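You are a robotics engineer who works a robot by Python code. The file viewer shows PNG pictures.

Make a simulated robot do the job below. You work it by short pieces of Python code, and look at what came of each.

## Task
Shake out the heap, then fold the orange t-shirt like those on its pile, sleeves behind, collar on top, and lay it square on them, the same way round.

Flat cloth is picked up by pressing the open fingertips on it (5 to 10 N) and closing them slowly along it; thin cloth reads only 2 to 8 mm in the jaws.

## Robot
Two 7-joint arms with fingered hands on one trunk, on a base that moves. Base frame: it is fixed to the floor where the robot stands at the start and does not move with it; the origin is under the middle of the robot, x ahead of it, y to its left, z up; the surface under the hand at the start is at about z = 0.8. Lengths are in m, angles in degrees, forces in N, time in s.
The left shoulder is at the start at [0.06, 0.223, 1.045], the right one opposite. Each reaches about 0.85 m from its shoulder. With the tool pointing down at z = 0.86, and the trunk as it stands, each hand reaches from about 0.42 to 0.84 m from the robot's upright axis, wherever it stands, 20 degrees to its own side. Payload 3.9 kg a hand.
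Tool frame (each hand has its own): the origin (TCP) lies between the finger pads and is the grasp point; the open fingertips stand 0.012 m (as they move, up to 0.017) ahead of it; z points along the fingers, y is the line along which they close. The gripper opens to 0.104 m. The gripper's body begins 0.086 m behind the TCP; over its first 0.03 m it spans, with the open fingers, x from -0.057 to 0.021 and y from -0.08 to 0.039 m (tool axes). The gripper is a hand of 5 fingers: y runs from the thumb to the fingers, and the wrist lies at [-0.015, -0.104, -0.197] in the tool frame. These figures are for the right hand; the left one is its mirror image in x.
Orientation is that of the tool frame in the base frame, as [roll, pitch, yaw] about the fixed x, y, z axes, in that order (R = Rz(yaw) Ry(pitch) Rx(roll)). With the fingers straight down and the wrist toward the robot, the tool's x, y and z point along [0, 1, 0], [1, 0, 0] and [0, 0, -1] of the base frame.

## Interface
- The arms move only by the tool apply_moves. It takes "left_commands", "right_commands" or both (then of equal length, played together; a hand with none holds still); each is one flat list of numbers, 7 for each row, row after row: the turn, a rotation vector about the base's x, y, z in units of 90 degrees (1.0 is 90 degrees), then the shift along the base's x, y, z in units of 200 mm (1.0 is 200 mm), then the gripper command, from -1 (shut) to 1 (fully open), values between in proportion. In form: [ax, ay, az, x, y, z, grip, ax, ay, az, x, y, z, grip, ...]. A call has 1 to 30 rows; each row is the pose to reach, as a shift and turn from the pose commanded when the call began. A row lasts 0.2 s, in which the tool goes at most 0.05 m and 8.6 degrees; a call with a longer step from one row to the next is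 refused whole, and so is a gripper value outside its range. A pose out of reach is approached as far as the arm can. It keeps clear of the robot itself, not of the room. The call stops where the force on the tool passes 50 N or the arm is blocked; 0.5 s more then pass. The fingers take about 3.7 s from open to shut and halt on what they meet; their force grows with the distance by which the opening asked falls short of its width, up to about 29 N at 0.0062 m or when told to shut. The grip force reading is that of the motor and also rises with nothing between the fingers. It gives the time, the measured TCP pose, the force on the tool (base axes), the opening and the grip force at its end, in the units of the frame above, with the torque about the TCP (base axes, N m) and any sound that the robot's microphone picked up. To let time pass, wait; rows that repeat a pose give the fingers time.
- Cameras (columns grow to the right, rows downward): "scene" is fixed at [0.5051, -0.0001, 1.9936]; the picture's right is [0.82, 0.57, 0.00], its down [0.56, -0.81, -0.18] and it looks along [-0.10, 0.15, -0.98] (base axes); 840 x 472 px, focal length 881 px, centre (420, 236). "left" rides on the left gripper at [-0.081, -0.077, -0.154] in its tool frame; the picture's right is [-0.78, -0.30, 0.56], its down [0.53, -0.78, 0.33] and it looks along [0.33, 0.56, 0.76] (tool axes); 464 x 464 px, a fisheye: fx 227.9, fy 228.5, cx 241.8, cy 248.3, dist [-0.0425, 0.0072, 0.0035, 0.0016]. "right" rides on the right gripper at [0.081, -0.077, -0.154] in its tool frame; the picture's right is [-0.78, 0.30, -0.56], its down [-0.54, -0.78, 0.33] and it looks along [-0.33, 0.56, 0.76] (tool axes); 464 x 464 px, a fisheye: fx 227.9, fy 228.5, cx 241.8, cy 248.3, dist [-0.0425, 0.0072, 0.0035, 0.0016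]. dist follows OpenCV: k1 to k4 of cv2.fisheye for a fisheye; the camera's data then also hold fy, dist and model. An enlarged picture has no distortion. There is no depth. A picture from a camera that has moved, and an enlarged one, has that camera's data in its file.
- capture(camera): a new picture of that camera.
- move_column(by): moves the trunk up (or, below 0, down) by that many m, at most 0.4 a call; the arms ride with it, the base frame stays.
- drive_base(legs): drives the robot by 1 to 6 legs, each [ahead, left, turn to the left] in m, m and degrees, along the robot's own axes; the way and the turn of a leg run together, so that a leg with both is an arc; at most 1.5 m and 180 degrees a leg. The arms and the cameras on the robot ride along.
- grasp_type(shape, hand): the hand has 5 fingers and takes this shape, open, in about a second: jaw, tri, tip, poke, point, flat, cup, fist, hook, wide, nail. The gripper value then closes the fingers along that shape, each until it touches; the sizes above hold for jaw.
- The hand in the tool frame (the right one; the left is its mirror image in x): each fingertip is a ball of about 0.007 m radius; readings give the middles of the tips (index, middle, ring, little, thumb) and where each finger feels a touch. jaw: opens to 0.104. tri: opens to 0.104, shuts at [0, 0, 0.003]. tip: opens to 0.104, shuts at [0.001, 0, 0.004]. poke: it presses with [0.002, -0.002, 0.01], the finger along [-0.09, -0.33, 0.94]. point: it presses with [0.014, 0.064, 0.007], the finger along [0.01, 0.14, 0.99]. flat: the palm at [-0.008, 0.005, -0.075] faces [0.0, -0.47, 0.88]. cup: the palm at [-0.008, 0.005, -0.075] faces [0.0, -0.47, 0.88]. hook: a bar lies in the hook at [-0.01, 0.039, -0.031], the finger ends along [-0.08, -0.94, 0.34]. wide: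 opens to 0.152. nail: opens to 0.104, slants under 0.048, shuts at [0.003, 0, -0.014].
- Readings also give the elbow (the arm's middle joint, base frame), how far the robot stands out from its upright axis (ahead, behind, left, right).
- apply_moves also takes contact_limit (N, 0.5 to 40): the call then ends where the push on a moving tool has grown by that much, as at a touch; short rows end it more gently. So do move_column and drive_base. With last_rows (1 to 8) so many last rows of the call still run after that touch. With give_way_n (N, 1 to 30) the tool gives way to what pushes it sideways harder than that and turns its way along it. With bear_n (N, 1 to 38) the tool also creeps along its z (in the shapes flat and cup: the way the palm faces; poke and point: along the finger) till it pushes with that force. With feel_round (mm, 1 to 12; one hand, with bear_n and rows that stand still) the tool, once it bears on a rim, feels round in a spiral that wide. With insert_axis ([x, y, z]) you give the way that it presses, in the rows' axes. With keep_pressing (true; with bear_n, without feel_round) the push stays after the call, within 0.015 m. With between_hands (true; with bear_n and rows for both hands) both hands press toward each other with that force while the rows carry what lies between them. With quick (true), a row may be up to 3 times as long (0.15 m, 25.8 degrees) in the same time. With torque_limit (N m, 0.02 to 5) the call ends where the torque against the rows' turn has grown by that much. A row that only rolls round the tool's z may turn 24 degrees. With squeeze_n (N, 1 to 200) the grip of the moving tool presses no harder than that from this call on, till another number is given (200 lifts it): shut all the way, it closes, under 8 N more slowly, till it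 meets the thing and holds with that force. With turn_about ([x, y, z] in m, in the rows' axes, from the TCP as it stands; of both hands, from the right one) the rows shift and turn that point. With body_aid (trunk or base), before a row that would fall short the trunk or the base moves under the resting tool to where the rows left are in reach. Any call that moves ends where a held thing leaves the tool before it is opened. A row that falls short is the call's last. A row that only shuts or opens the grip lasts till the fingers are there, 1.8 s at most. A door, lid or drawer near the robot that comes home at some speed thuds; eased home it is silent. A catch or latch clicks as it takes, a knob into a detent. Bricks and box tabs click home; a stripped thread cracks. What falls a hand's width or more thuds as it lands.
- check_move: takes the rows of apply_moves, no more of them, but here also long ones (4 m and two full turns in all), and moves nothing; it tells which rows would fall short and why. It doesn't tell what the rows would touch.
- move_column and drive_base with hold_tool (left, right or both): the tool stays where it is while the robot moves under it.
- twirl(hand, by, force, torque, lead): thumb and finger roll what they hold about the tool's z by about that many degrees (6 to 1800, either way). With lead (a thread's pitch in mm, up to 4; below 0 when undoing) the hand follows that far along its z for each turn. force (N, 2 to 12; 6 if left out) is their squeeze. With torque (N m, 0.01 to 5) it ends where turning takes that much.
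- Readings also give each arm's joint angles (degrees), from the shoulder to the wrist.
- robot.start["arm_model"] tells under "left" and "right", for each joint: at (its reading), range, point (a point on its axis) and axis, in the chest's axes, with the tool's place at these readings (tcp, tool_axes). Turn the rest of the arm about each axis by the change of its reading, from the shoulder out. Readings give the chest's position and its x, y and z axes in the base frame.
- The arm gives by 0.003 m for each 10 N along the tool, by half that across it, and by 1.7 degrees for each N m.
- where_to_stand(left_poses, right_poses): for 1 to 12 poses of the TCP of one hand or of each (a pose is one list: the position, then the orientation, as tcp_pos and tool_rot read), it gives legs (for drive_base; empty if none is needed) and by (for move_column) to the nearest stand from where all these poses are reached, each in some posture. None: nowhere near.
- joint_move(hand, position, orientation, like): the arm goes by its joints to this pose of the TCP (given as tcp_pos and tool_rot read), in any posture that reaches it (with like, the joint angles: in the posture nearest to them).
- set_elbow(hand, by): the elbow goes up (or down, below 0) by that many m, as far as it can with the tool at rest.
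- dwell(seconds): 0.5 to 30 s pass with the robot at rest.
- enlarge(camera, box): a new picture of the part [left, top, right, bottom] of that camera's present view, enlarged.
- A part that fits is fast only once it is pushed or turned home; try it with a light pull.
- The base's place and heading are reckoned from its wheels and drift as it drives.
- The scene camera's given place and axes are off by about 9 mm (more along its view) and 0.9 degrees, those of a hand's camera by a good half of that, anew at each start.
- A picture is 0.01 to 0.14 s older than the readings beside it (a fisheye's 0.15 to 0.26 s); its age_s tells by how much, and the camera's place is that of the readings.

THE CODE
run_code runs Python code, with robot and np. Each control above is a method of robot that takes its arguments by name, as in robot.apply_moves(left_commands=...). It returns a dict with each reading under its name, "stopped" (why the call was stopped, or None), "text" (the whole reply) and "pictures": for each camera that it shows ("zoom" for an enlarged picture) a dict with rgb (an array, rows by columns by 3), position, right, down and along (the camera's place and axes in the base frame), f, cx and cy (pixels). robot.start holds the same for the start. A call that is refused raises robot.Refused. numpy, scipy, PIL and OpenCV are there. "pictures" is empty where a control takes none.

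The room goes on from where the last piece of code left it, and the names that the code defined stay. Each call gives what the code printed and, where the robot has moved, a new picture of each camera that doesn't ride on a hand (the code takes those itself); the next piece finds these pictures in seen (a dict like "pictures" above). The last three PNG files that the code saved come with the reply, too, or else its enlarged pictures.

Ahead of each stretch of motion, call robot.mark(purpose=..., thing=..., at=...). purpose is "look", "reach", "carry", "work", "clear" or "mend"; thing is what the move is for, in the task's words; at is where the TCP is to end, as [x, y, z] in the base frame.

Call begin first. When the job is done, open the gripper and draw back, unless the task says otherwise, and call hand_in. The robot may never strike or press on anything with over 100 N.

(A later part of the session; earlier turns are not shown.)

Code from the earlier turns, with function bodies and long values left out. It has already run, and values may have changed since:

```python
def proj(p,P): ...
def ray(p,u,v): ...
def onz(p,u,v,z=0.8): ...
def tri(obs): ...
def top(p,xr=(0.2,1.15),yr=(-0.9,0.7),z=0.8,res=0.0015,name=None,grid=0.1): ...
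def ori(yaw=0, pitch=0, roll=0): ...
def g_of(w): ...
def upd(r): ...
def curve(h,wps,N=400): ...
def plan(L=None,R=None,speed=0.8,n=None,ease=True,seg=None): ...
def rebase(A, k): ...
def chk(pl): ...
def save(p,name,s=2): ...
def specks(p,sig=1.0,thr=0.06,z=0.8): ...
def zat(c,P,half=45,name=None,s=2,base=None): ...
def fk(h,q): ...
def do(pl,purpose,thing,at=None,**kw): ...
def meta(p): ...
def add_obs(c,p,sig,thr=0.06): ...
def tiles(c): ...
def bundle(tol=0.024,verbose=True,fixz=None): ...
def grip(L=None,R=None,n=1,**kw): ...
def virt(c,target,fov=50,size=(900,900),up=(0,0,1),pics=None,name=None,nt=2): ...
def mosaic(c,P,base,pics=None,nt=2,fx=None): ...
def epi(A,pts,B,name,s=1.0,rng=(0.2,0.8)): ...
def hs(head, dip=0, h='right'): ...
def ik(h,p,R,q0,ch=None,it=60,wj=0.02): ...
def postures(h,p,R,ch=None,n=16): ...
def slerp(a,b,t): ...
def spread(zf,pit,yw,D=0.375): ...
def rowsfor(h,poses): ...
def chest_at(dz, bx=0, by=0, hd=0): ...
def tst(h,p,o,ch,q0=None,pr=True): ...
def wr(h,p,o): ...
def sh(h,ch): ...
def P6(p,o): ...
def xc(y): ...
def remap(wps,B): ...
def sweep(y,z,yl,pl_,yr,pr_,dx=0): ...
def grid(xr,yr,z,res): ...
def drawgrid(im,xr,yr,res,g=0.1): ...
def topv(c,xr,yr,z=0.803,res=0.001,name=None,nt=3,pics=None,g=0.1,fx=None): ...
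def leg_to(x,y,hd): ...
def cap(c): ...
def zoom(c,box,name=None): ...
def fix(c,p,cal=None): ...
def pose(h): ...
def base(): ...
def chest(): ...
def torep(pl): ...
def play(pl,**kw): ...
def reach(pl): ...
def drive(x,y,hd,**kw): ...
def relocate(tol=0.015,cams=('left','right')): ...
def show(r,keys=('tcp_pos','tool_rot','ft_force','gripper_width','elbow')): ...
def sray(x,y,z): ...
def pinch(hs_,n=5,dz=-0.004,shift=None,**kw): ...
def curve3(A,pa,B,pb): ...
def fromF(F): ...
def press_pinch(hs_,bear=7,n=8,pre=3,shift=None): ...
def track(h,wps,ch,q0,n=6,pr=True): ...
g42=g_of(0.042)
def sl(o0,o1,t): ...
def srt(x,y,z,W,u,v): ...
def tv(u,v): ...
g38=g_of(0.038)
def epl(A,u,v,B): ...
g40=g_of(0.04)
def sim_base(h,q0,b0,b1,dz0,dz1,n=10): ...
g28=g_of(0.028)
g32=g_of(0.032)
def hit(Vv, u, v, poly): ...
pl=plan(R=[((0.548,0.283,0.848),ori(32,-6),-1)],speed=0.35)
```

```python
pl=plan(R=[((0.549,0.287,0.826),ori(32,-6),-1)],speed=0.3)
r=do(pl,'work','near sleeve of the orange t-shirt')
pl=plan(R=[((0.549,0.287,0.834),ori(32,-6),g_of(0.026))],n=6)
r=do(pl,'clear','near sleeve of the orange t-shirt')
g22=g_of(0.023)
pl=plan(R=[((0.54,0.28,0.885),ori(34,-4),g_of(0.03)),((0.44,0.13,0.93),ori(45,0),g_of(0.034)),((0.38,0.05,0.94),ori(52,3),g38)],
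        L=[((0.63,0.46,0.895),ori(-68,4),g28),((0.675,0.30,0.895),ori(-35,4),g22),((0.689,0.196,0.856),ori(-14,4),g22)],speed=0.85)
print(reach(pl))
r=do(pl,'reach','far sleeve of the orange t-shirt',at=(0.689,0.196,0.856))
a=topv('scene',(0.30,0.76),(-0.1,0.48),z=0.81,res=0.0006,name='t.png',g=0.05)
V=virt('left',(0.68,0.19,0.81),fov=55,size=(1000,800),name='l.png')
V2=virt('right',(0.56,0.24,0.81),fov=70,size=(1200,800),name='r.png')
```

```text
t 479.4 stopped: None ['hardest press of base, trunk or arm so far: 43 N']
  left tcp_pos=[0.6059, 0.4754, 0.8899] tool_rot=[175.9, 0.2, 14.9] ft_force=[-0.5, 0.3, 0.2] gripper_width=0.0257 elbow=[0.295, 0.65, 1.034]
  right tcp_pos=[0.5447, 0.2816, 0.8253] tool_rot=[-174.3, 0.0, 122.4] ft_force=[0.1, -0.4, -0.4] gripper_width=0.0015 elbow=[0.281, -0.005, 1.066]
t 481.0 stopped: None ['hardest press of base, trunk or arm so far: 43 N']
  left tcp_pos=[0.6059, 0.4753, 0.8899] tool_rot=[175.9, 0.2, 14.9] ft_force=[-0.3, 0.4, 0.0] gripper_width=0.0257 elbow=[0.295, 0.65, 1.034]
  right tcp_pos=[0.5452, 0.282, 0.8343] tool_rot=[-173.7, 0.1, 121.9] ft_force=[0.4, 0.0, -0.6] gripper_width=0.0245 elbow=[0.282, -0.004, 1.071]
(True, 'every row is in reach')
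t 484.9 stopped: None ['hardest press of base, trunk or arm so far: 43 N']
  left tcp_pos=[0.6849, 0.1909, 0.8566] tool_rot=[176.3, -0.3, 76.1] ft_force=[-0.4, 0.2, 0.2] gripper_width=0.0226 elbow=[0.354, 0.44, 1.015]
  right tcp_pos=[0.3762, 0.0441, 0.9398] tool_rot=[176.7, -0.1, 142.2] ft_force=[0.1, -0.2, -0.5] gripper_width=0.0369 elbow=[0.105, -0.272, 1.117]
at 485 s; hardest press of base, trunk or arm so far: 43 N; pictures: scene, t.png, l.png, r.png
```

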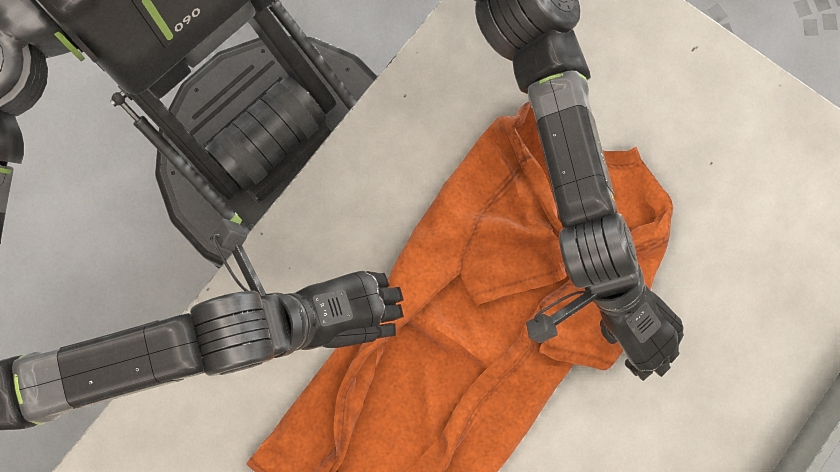

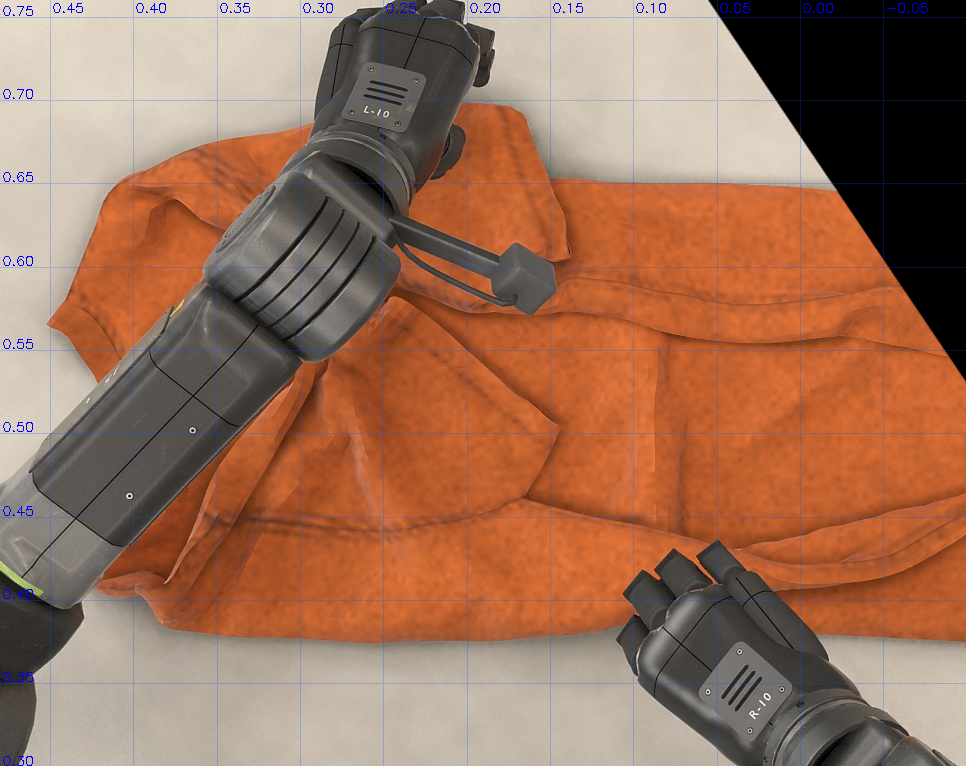

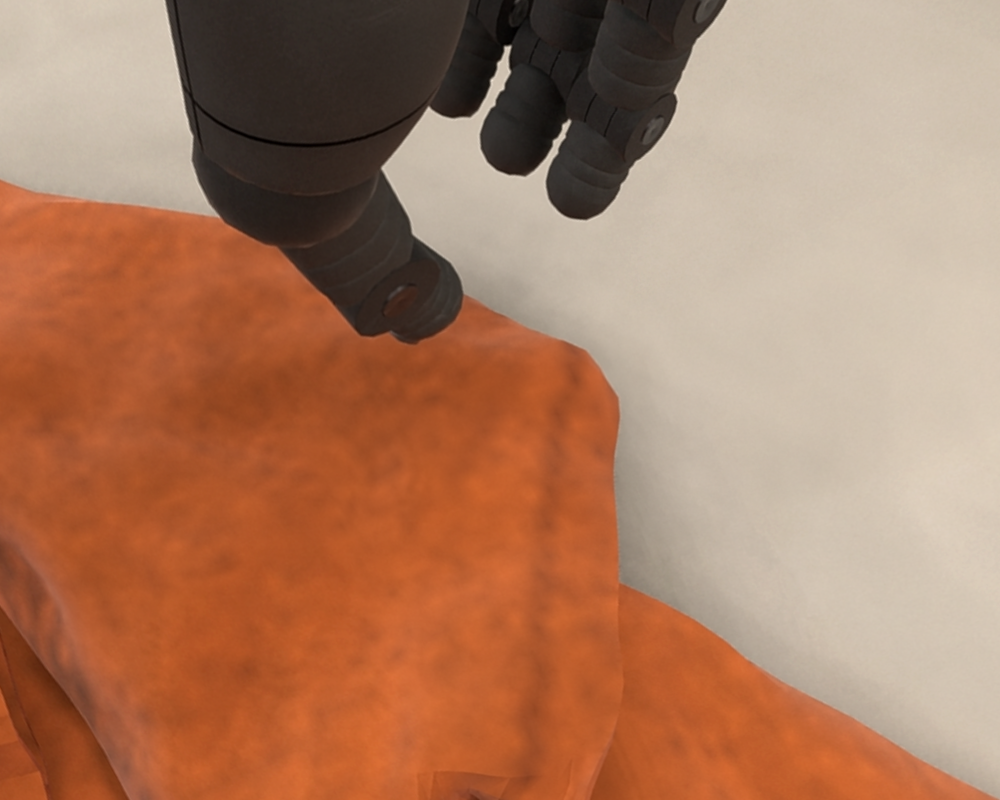

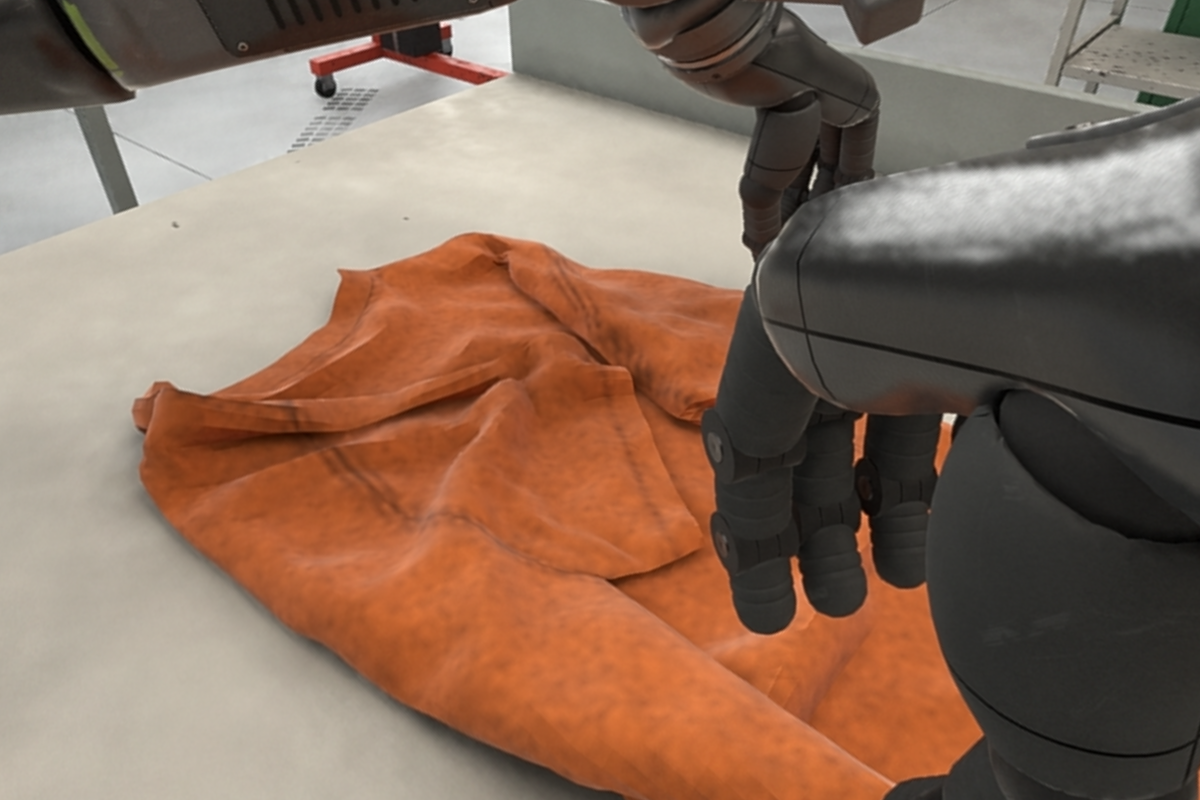

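```python
oL=ori(-12,4)
pl=plan(L=[((0.689,0.198,0.818),oL,g22)],speed=0.4)
r=do(pl,'reach','far sleeve of the orange t-shirt')
r=press_pinch(['left'],bear=6,n=6)
pl=plan(L=[((0.680,0.202,0.845),ori(-13,5),-1),((0.655,0.210,0.872),ori(-15,7),-1)],speed=0.45)
r=do(pl,'work','far sleeve of the orange t-shirt')
V=virt('left',(0.65,0.21,0.83),fov=70,size=(1000,800),name='l.png')
V2=virt('right',(0.60,0.26,0.83),fov=50,size=(1200,800),name='r.png')
```

```text
t 485.7 stopped: None ['hardest press of base, trunk or arm so far: 43 N']
  left tcp_pos=[0.685, 0.1935, 0.8179] tool_rot=[176.0, 0.0, 78.2] ft_force=[-0.2, 0.3, 0.3] gripper_width=0.0226 elbow=[0.345, 0.436, 1.0]
  right tcp_pos=[0.3758, 0.0448, 0.9397] tool_rot=[176.7, -0.1, 142.2] ft_force=[0.1, -0.2, -0.5] gripper_width=0.0369 elbow=[0.105, -0.272, 1.117]
t 489.4 stopped: None ['hardest press of base, trunk or arm so far: 43 N']
  left tcp_pos=[0.6862, 0.1934, 0.8107] tool_rot=[175.6, 0.1, 78.2] ft_force=[-0.7, 1.3, 6.1] gripper_width=0.0047 elbow=[0.344, 0.433, 0.999]
  right tcp_pos=[0.3756, 0.0452, 0.94] tool_rot=[176.7, -0.1, 142.2] ft_force=[0.1, -0.1, -0.5] gripper_width=0.0369 elbow=[0.105, -0.272, 1.117]
left 29.3 [[-0.0077, 0.0124, 0.012], None, None, None, None] [[-0.0107, 0.0104, 0.0038], [0.0113, 0.0101, 0.0044], [0.0279, 0.0053, 0.0006], [0.042, 0.0073, -0.0117], [-0.0013, 0.0, -0.0011]]
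t 490.9 stopped: None ['hardest press of base, trunk or arm so far: 43 N']
  left tcp_pos=[0.6494, 0.2054, 0.8683] tool_rot=[173.5, -0.1, 75.2] ft_force=[0.0, 0.2, -0.2] gripper_width=0.0006 elbow=[0.338, 0.479, 0.99]
  right tcp_pos=[0.3758, 0.0449, 0.9399] tool_rot=[176.7, -0.1, 142.2] ft_force=[0.2, -0.3, -0.2] gripper_width=0.0369 elbow=[0.105, -0.272, 1.117]
at 491 s; hardest press of base, trunk or arm so far: 43 N; pictures: scene, l.png, r.png
```

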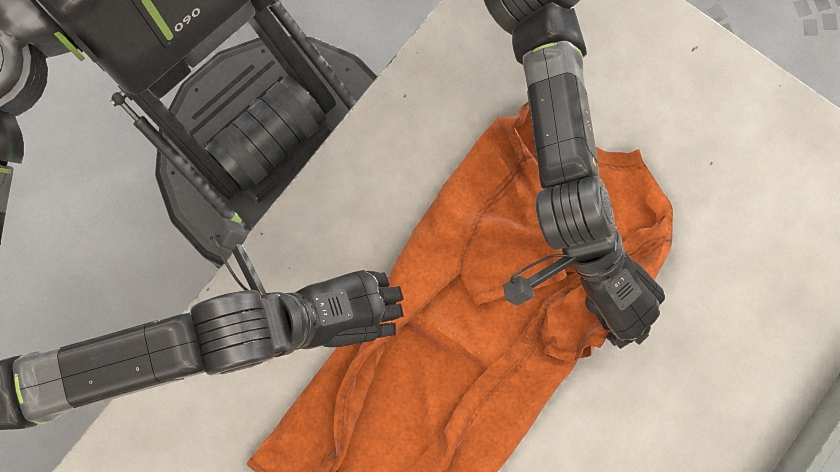

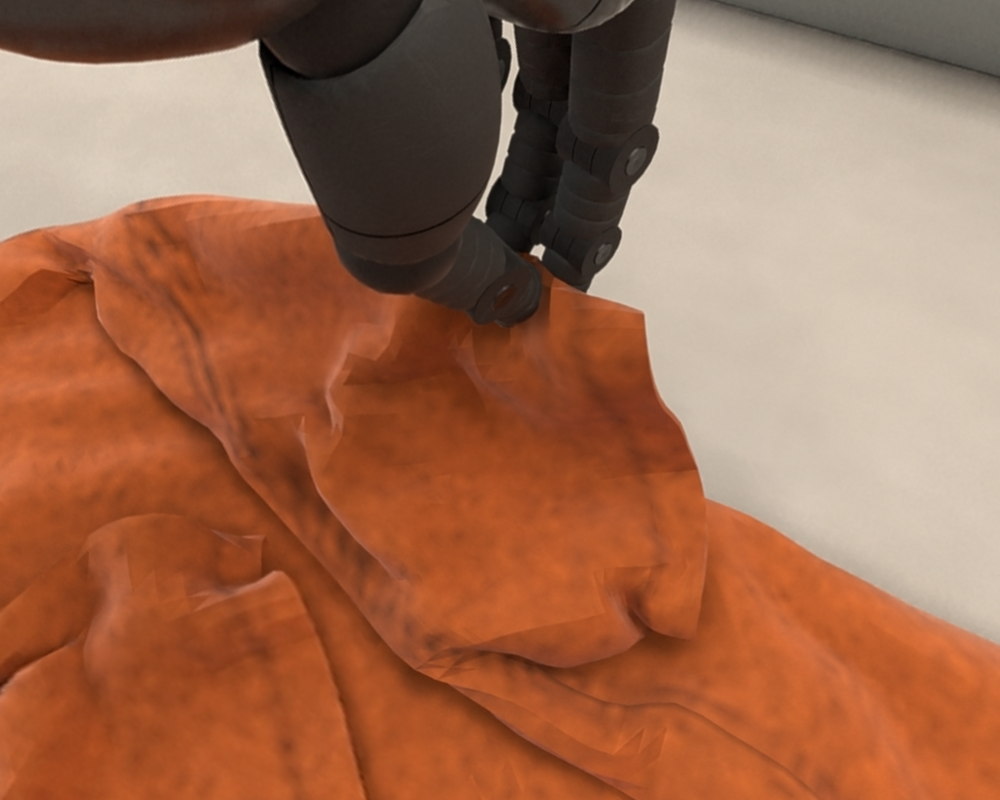

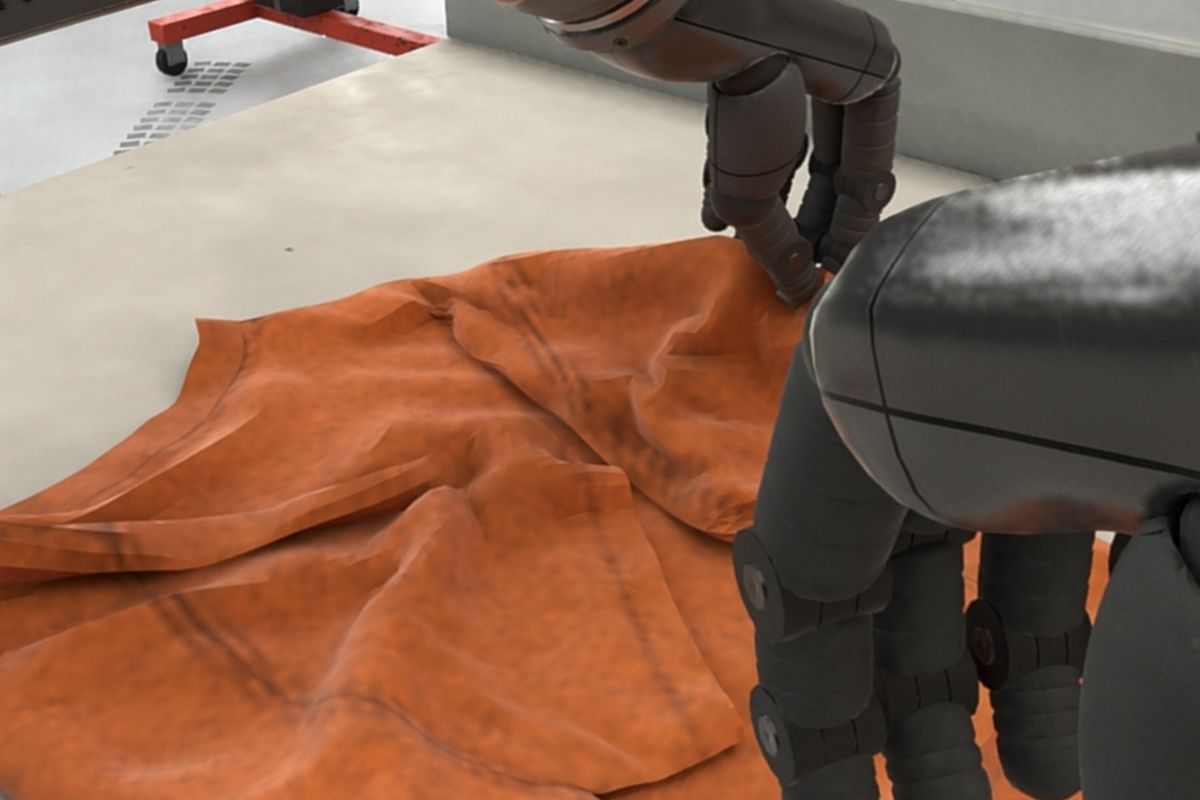

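```python
pl=plan(L=[((0.590,0.236,0.922),ori(-28,10),-1),((0.525,0.260,0.895),ori(-42,16),-1),((0.480,0.277,0.858),ori(-50,20),-1)],speed=0.5)
r=do(pl,'work','far sleeve of the orange t-shirt')
a=topv('scene',(0.30,0.76),(-0.1,0.48),z=0.81,res=0.0006,name='t.png',g=0.05)
V=virt('left',(0.53,0.30,0.82),fov=85,size=(1100,800),name='l.png')
V2=virt('right',(0.53,0.28,0.83),fov=60,size=(1200,800),name='r.png')
```

```text
t 494.6 stopped: None ['hardest press of base, trunk or arm so far: 43 N']
  left tcp_pos=[0.4763, 0.2718, 0.8579] tool_rot=[159.9, 0.2, 40.0] ft_force=[-0.2, -0.2, -0.2] gripper_width=0.0009 elbow=[0.226, 0.668, 0.977]
  right tcp_pos=[0.3758, 0.0457, 0.9403] tool_rot=[176.8, -0.1, 142.2] ft_force=[0.4, -0.3, -0.2] gripper_width=0.0369 elbow=[0.105, -0.272, 1.117]
at 496 s; hardest press of base, trunk or arm so far: 43 N; pictures: scene, t.png, l.png, r.png
```

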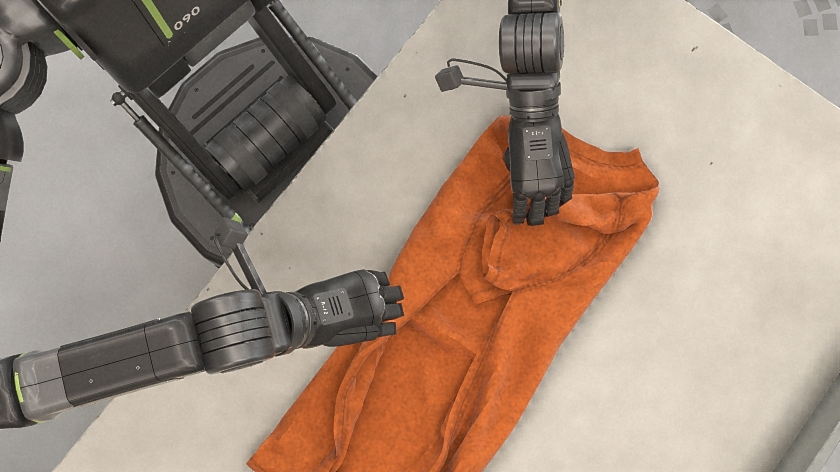

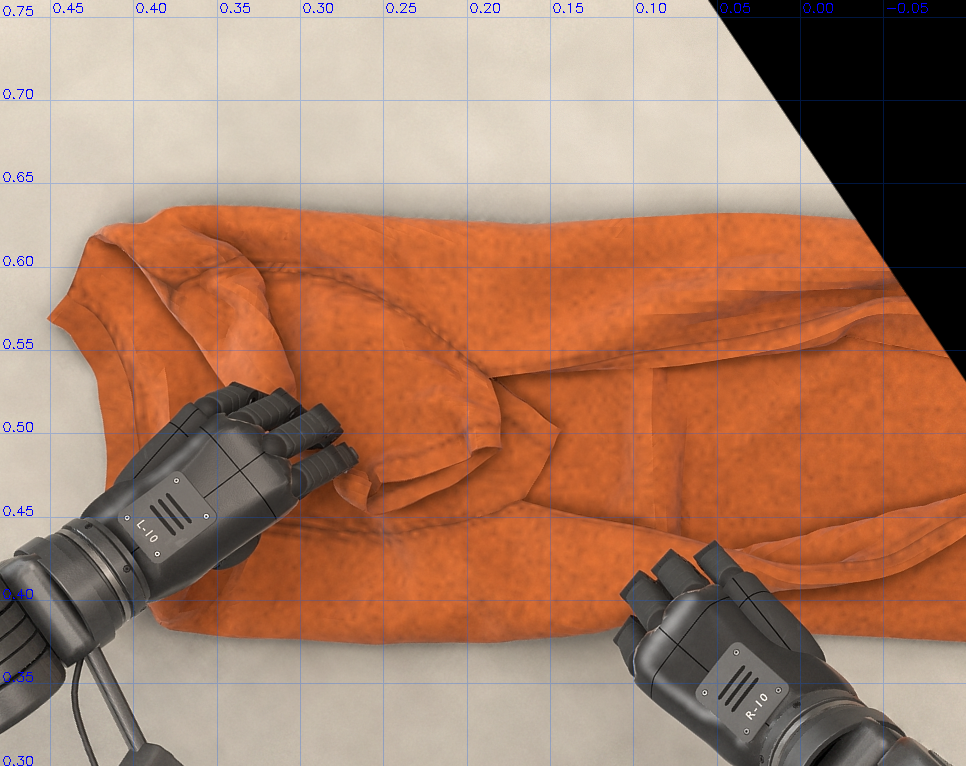

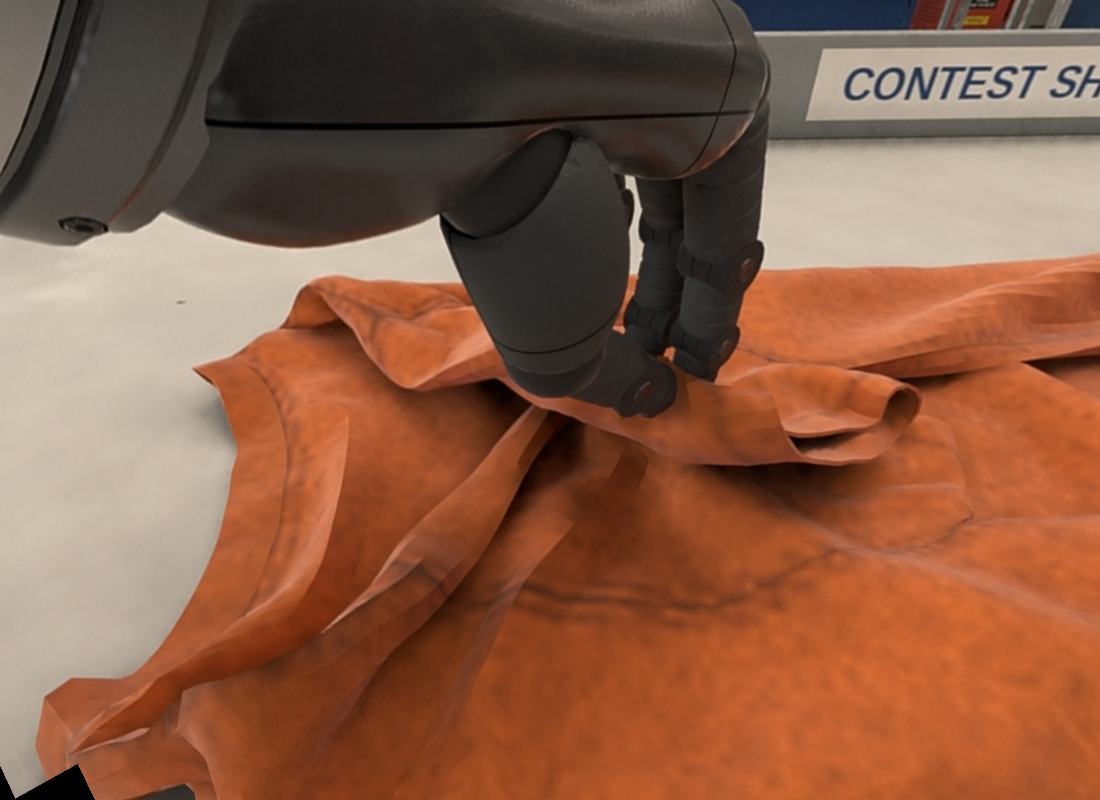

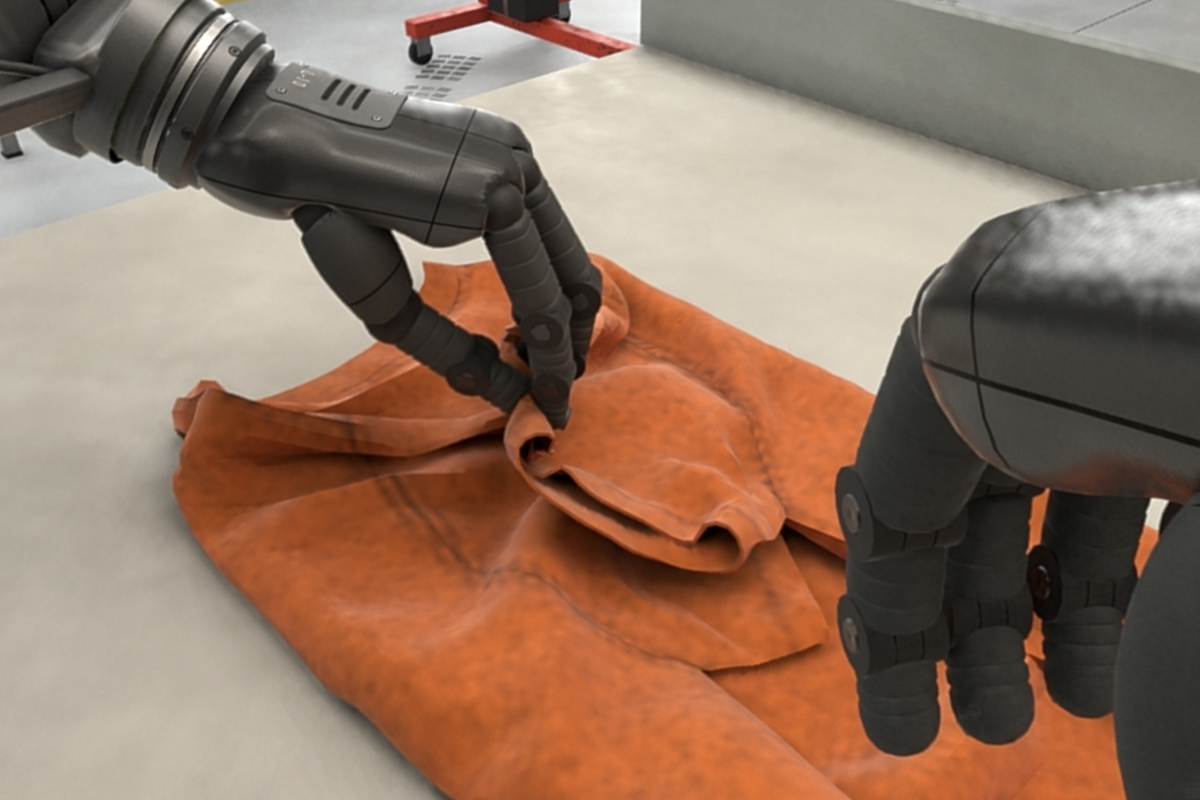

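```python
pl=plan(L=[((0.496,0.277,0.836),ori(-50,16),-1)],speed=0.3)
r=do(pl,'work','far sleeve of the orange t-shirt')
pl=plan(L=[((0.494,0.279,0.846),ori(-50,14),g_of(0.028))],n=6)
r=do(pl,'clear','far sleeve of the orange t-shirt')
pl=plan(L=[((0.492,0.29,0.895),ori(-54,10),g32),((0.56,0.43,0.93),ori(-72,6),g42),((0.60,0.49,0.925),ori(-80,5),g42)],speed=0.8)
r=do(pl,'clear','far sleeve of the orange t-shirt')
a=topv('scene',(0.30,0.70),(-0.1,0.48),z=0.81,res=0.0005,name='t.png',g=0.05)
V=virt('left',(0.51,0.32,0.82),fov=65,size=(1200,900),name='l.png')
```

```text
t 497.1 stopped: None ['hardest press of base, trunk or arm so far: 43 N']
  left tcp_pos=[0.4924, 0.2713, 0.8354] tool_rot=[163.9, -0.1, 40.1] ft_force=[-0.4, 0.2, 0.0] gripper_width=0.0009 elbow=[0.239, 0.654, 0.974]
  right tcp_pos=[0.3761, 0.0455, 0.9402] tool_rot=[176.8, -0.1, 142.2] ft_force=[0.4, -0.2, -0.1] gripper_width=0.0369 elbow=[0.105, -0.272, 1.117]
t 498.7 stopped: None ['hardest press of base, trunk or arm so far: 43 N']
  left tcp_pos=[0.4895, 0.2738, 0.8464] tool_rot=[165.9, 0.1, 40.2] ft_force=[-0.2, 0.0, -0.1] gripper_width=0.0251 elbow=[0.245, 0.654, 0.98]
  right tcp_pos=[0.376, 0.0456, 0.9402] tool_rot=[176.8, -0.1, 142.2] ft_force=[0.4, -0.4, 0.0] gripper_width=0.0369 elbow=[0.105, -0.272, 1.117]
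t 501.4 stopped: None ['hardest press of base, trunk or arm so far: 43 N']
  left tcp_pos=[0.5955, 0.485, 0.9246] tool_rot=[174.6, 0.2, 9.8] ft_force=[-0.7, 0.0, -0.3] gripper_width=0.04 elbow=[0.295, 0.6669, 1.065]
  right tcp_pos=[0.3762, 0.0463, 0.9403] tool_rot=[176.8, -0.1, 142.2] ft_force=[0.4, -0.4, 0.0] gripper_width=0.0369 elbow=[0.105, -0.272, 1.117]
at 501 s; hardest press of base, trunk or arm so far: 43 N; pictures: scene, t.png, l.png
```

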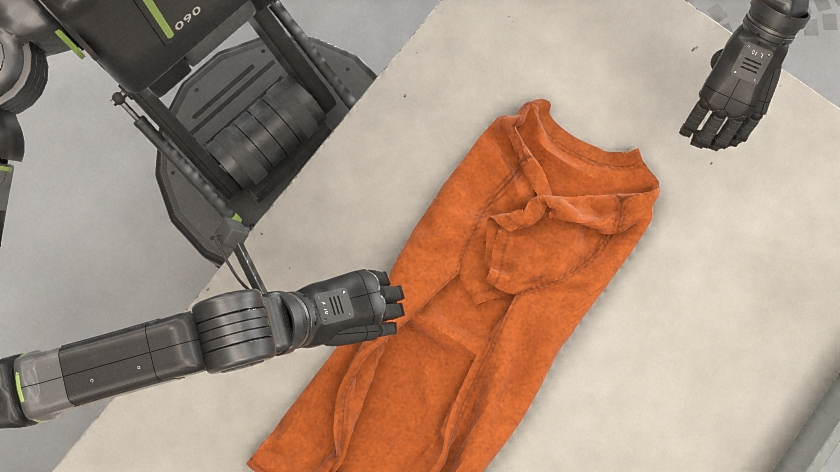

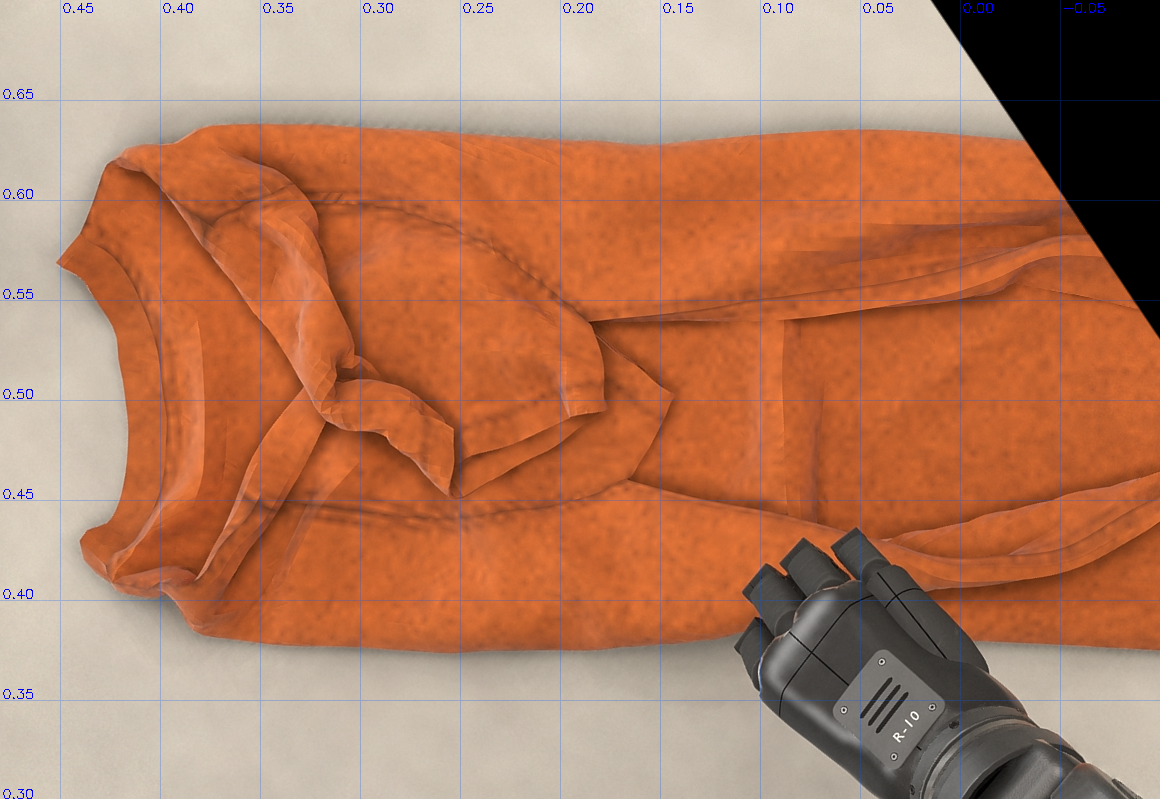

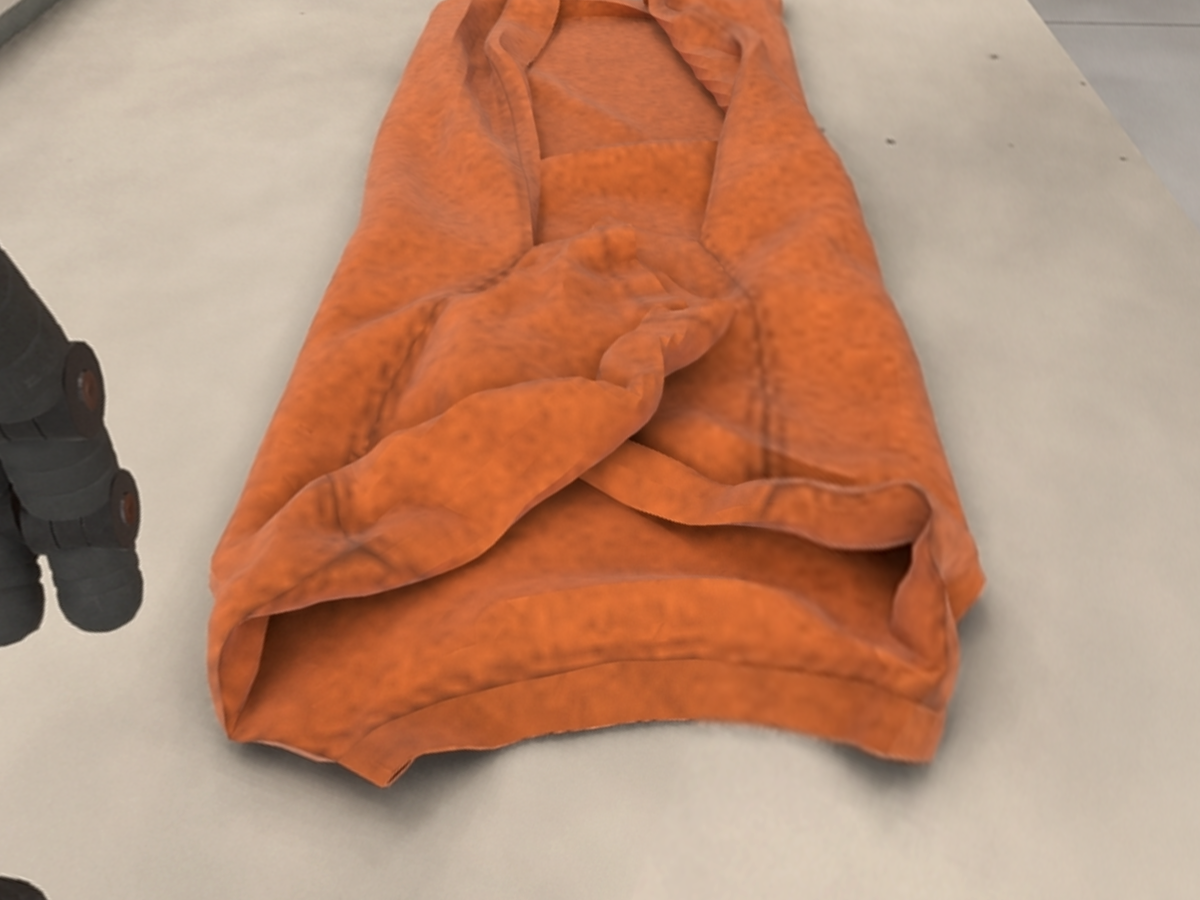

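```python
V=virt('left',(0.41,0.39,0.82),fov=26,size=(1100,900),name='l.png')
a=topv('scene',(0.35,0.48),(0.32,0.46),z=0.82,res=0.00018,name='t.png',g=0.02)
V2=virt('right',(0.41,0.39,0.82),fov=22,size=(1000,800),name='r.png')
```

```text
at 501 s; hardest press of base, trunk or arm so far: 43 N; pictures: l.png, t.png, r.png
```

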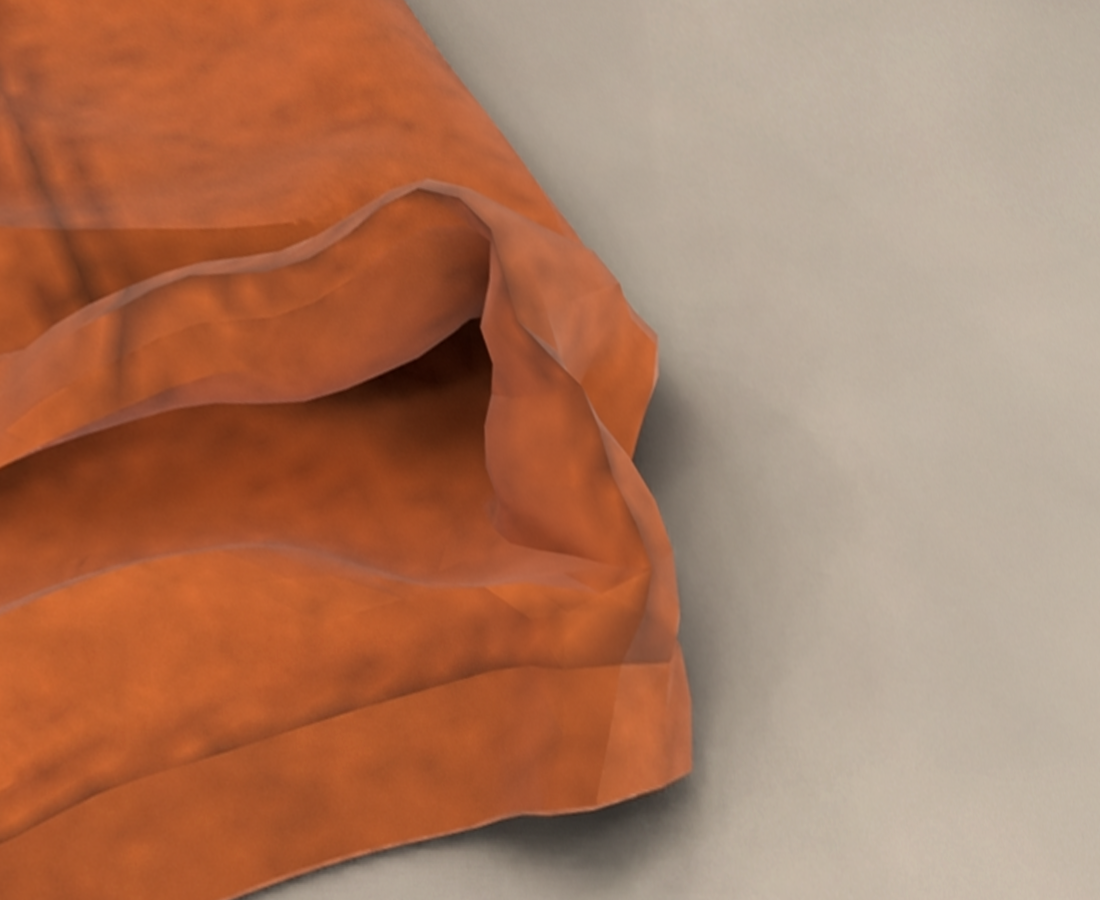

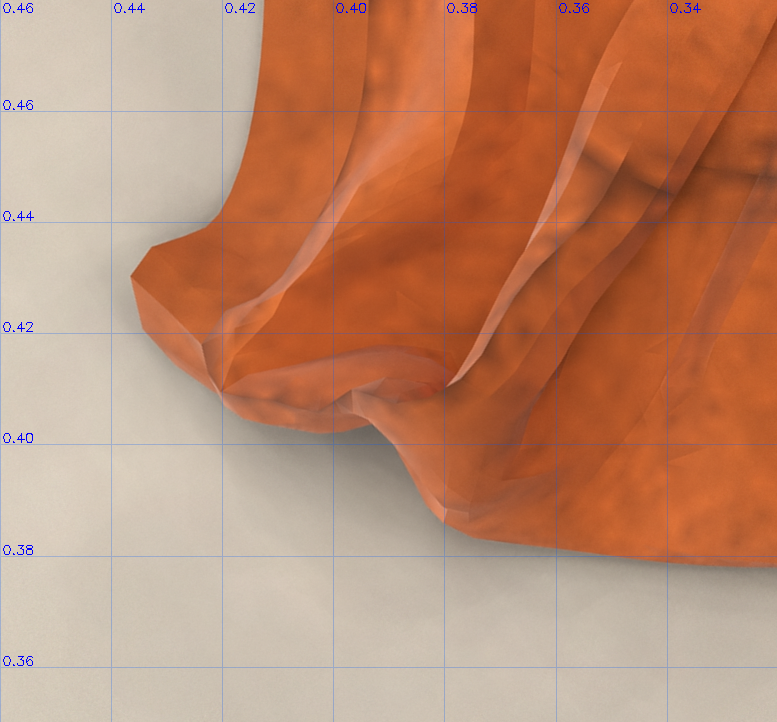

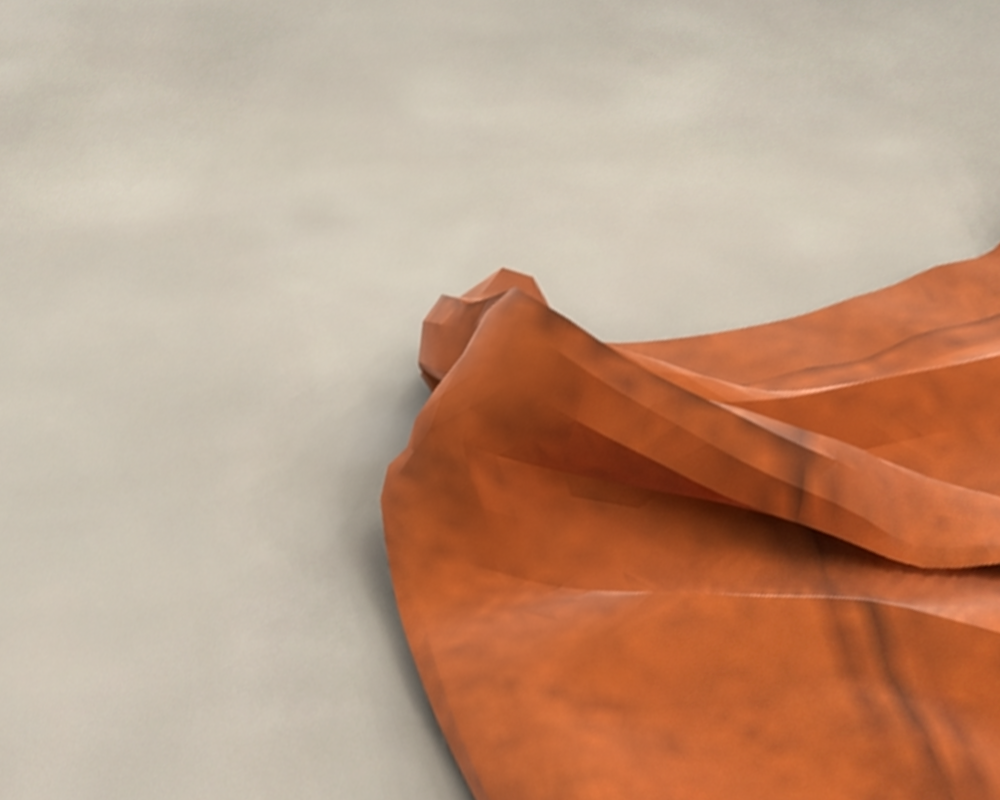

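```python
gs=g_of(0.004)
pl=plan(L=[((0.50,0.425,0.885),ori(-80,2),g_of(0.018)),((0.445,0.394,0.85),ori(-80,0),gs),((0.441,0.393,0.831),ori(-80,0),gs)],
        R=[((0.385,0.06,0.94),ori(30,3),g38),((0.392,0.075,0.94),ori(5,3),g40),((0.395,0.08,0.94),ori(-5,3),g40)],speed=0.7)
r=do(pl,'reach','shoulder of the orange t-shirt')
pl=plan(L=[((0.405,0.397,0.829),ori(-80,0),gs),((0.376,0.404,0.822),ori(-80,0),gs),((0.366,0.41,0.845),ori(-80,0),gs),((0.42,0.44,0.92),ori(-84,3),g_of(0.02))],speed=0.35)
r=do(pl,'work','shoulder of the orange t-shirt')
a=topv('scene',(0.30,0.70),(-0.1,0.48),z=0.81,res=0.0005,name='t.png',g=0.05)
V=virt('left',(0.41,0.38,0.82),fov=45,size=(1100,900),name='l.png')
```

```text
t 505.1 stopped: None ['hardest press of base, trunk or arm so far: 43 N']
  left tcp_pos=[0.4361, 0.3879, 0.8318] tool_rot=[-179.9, -0.1, 10.1] ft_force=[-0.3, 0.1, -0.2] gripper_width=0.0047 elbow=[0.226, 0.714, 1.043]
  right tcp_pos=[0.3906, 0.0734, 0.9402] tool_rot=[176.9, 0.3, 85.3] ft_force=[0.0, -0.4, -0.2] gripper_width=0.0391 elbow=[0.18, -0.216, 1.087]
t 509.3 stopped: None ['hardest press of base, trunk or arm so far: 43 N']
  left tcp_pos=[0.4152, 0.4339, 0.9199] tool_rot=[177.6, 0.0, 6.2] ft_force=[-0.7, 0.2, -0.2] gripper_width=0.0201 elbow=[0.195, 0.753, 1.105]
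  right tcp_pos=[0.3905, 0.0736, 0.9402] tool_rot=[176.9, 0.4, 85.3] ft_force=[0.0, -0.4, -0.3] gripper_width=0.0391 elbow=[0.18, -0.216, 1.087]
at 509 s; hardest press of base, trunk or arm so far: 43 N; pictures: scene, t.png, l.png
```

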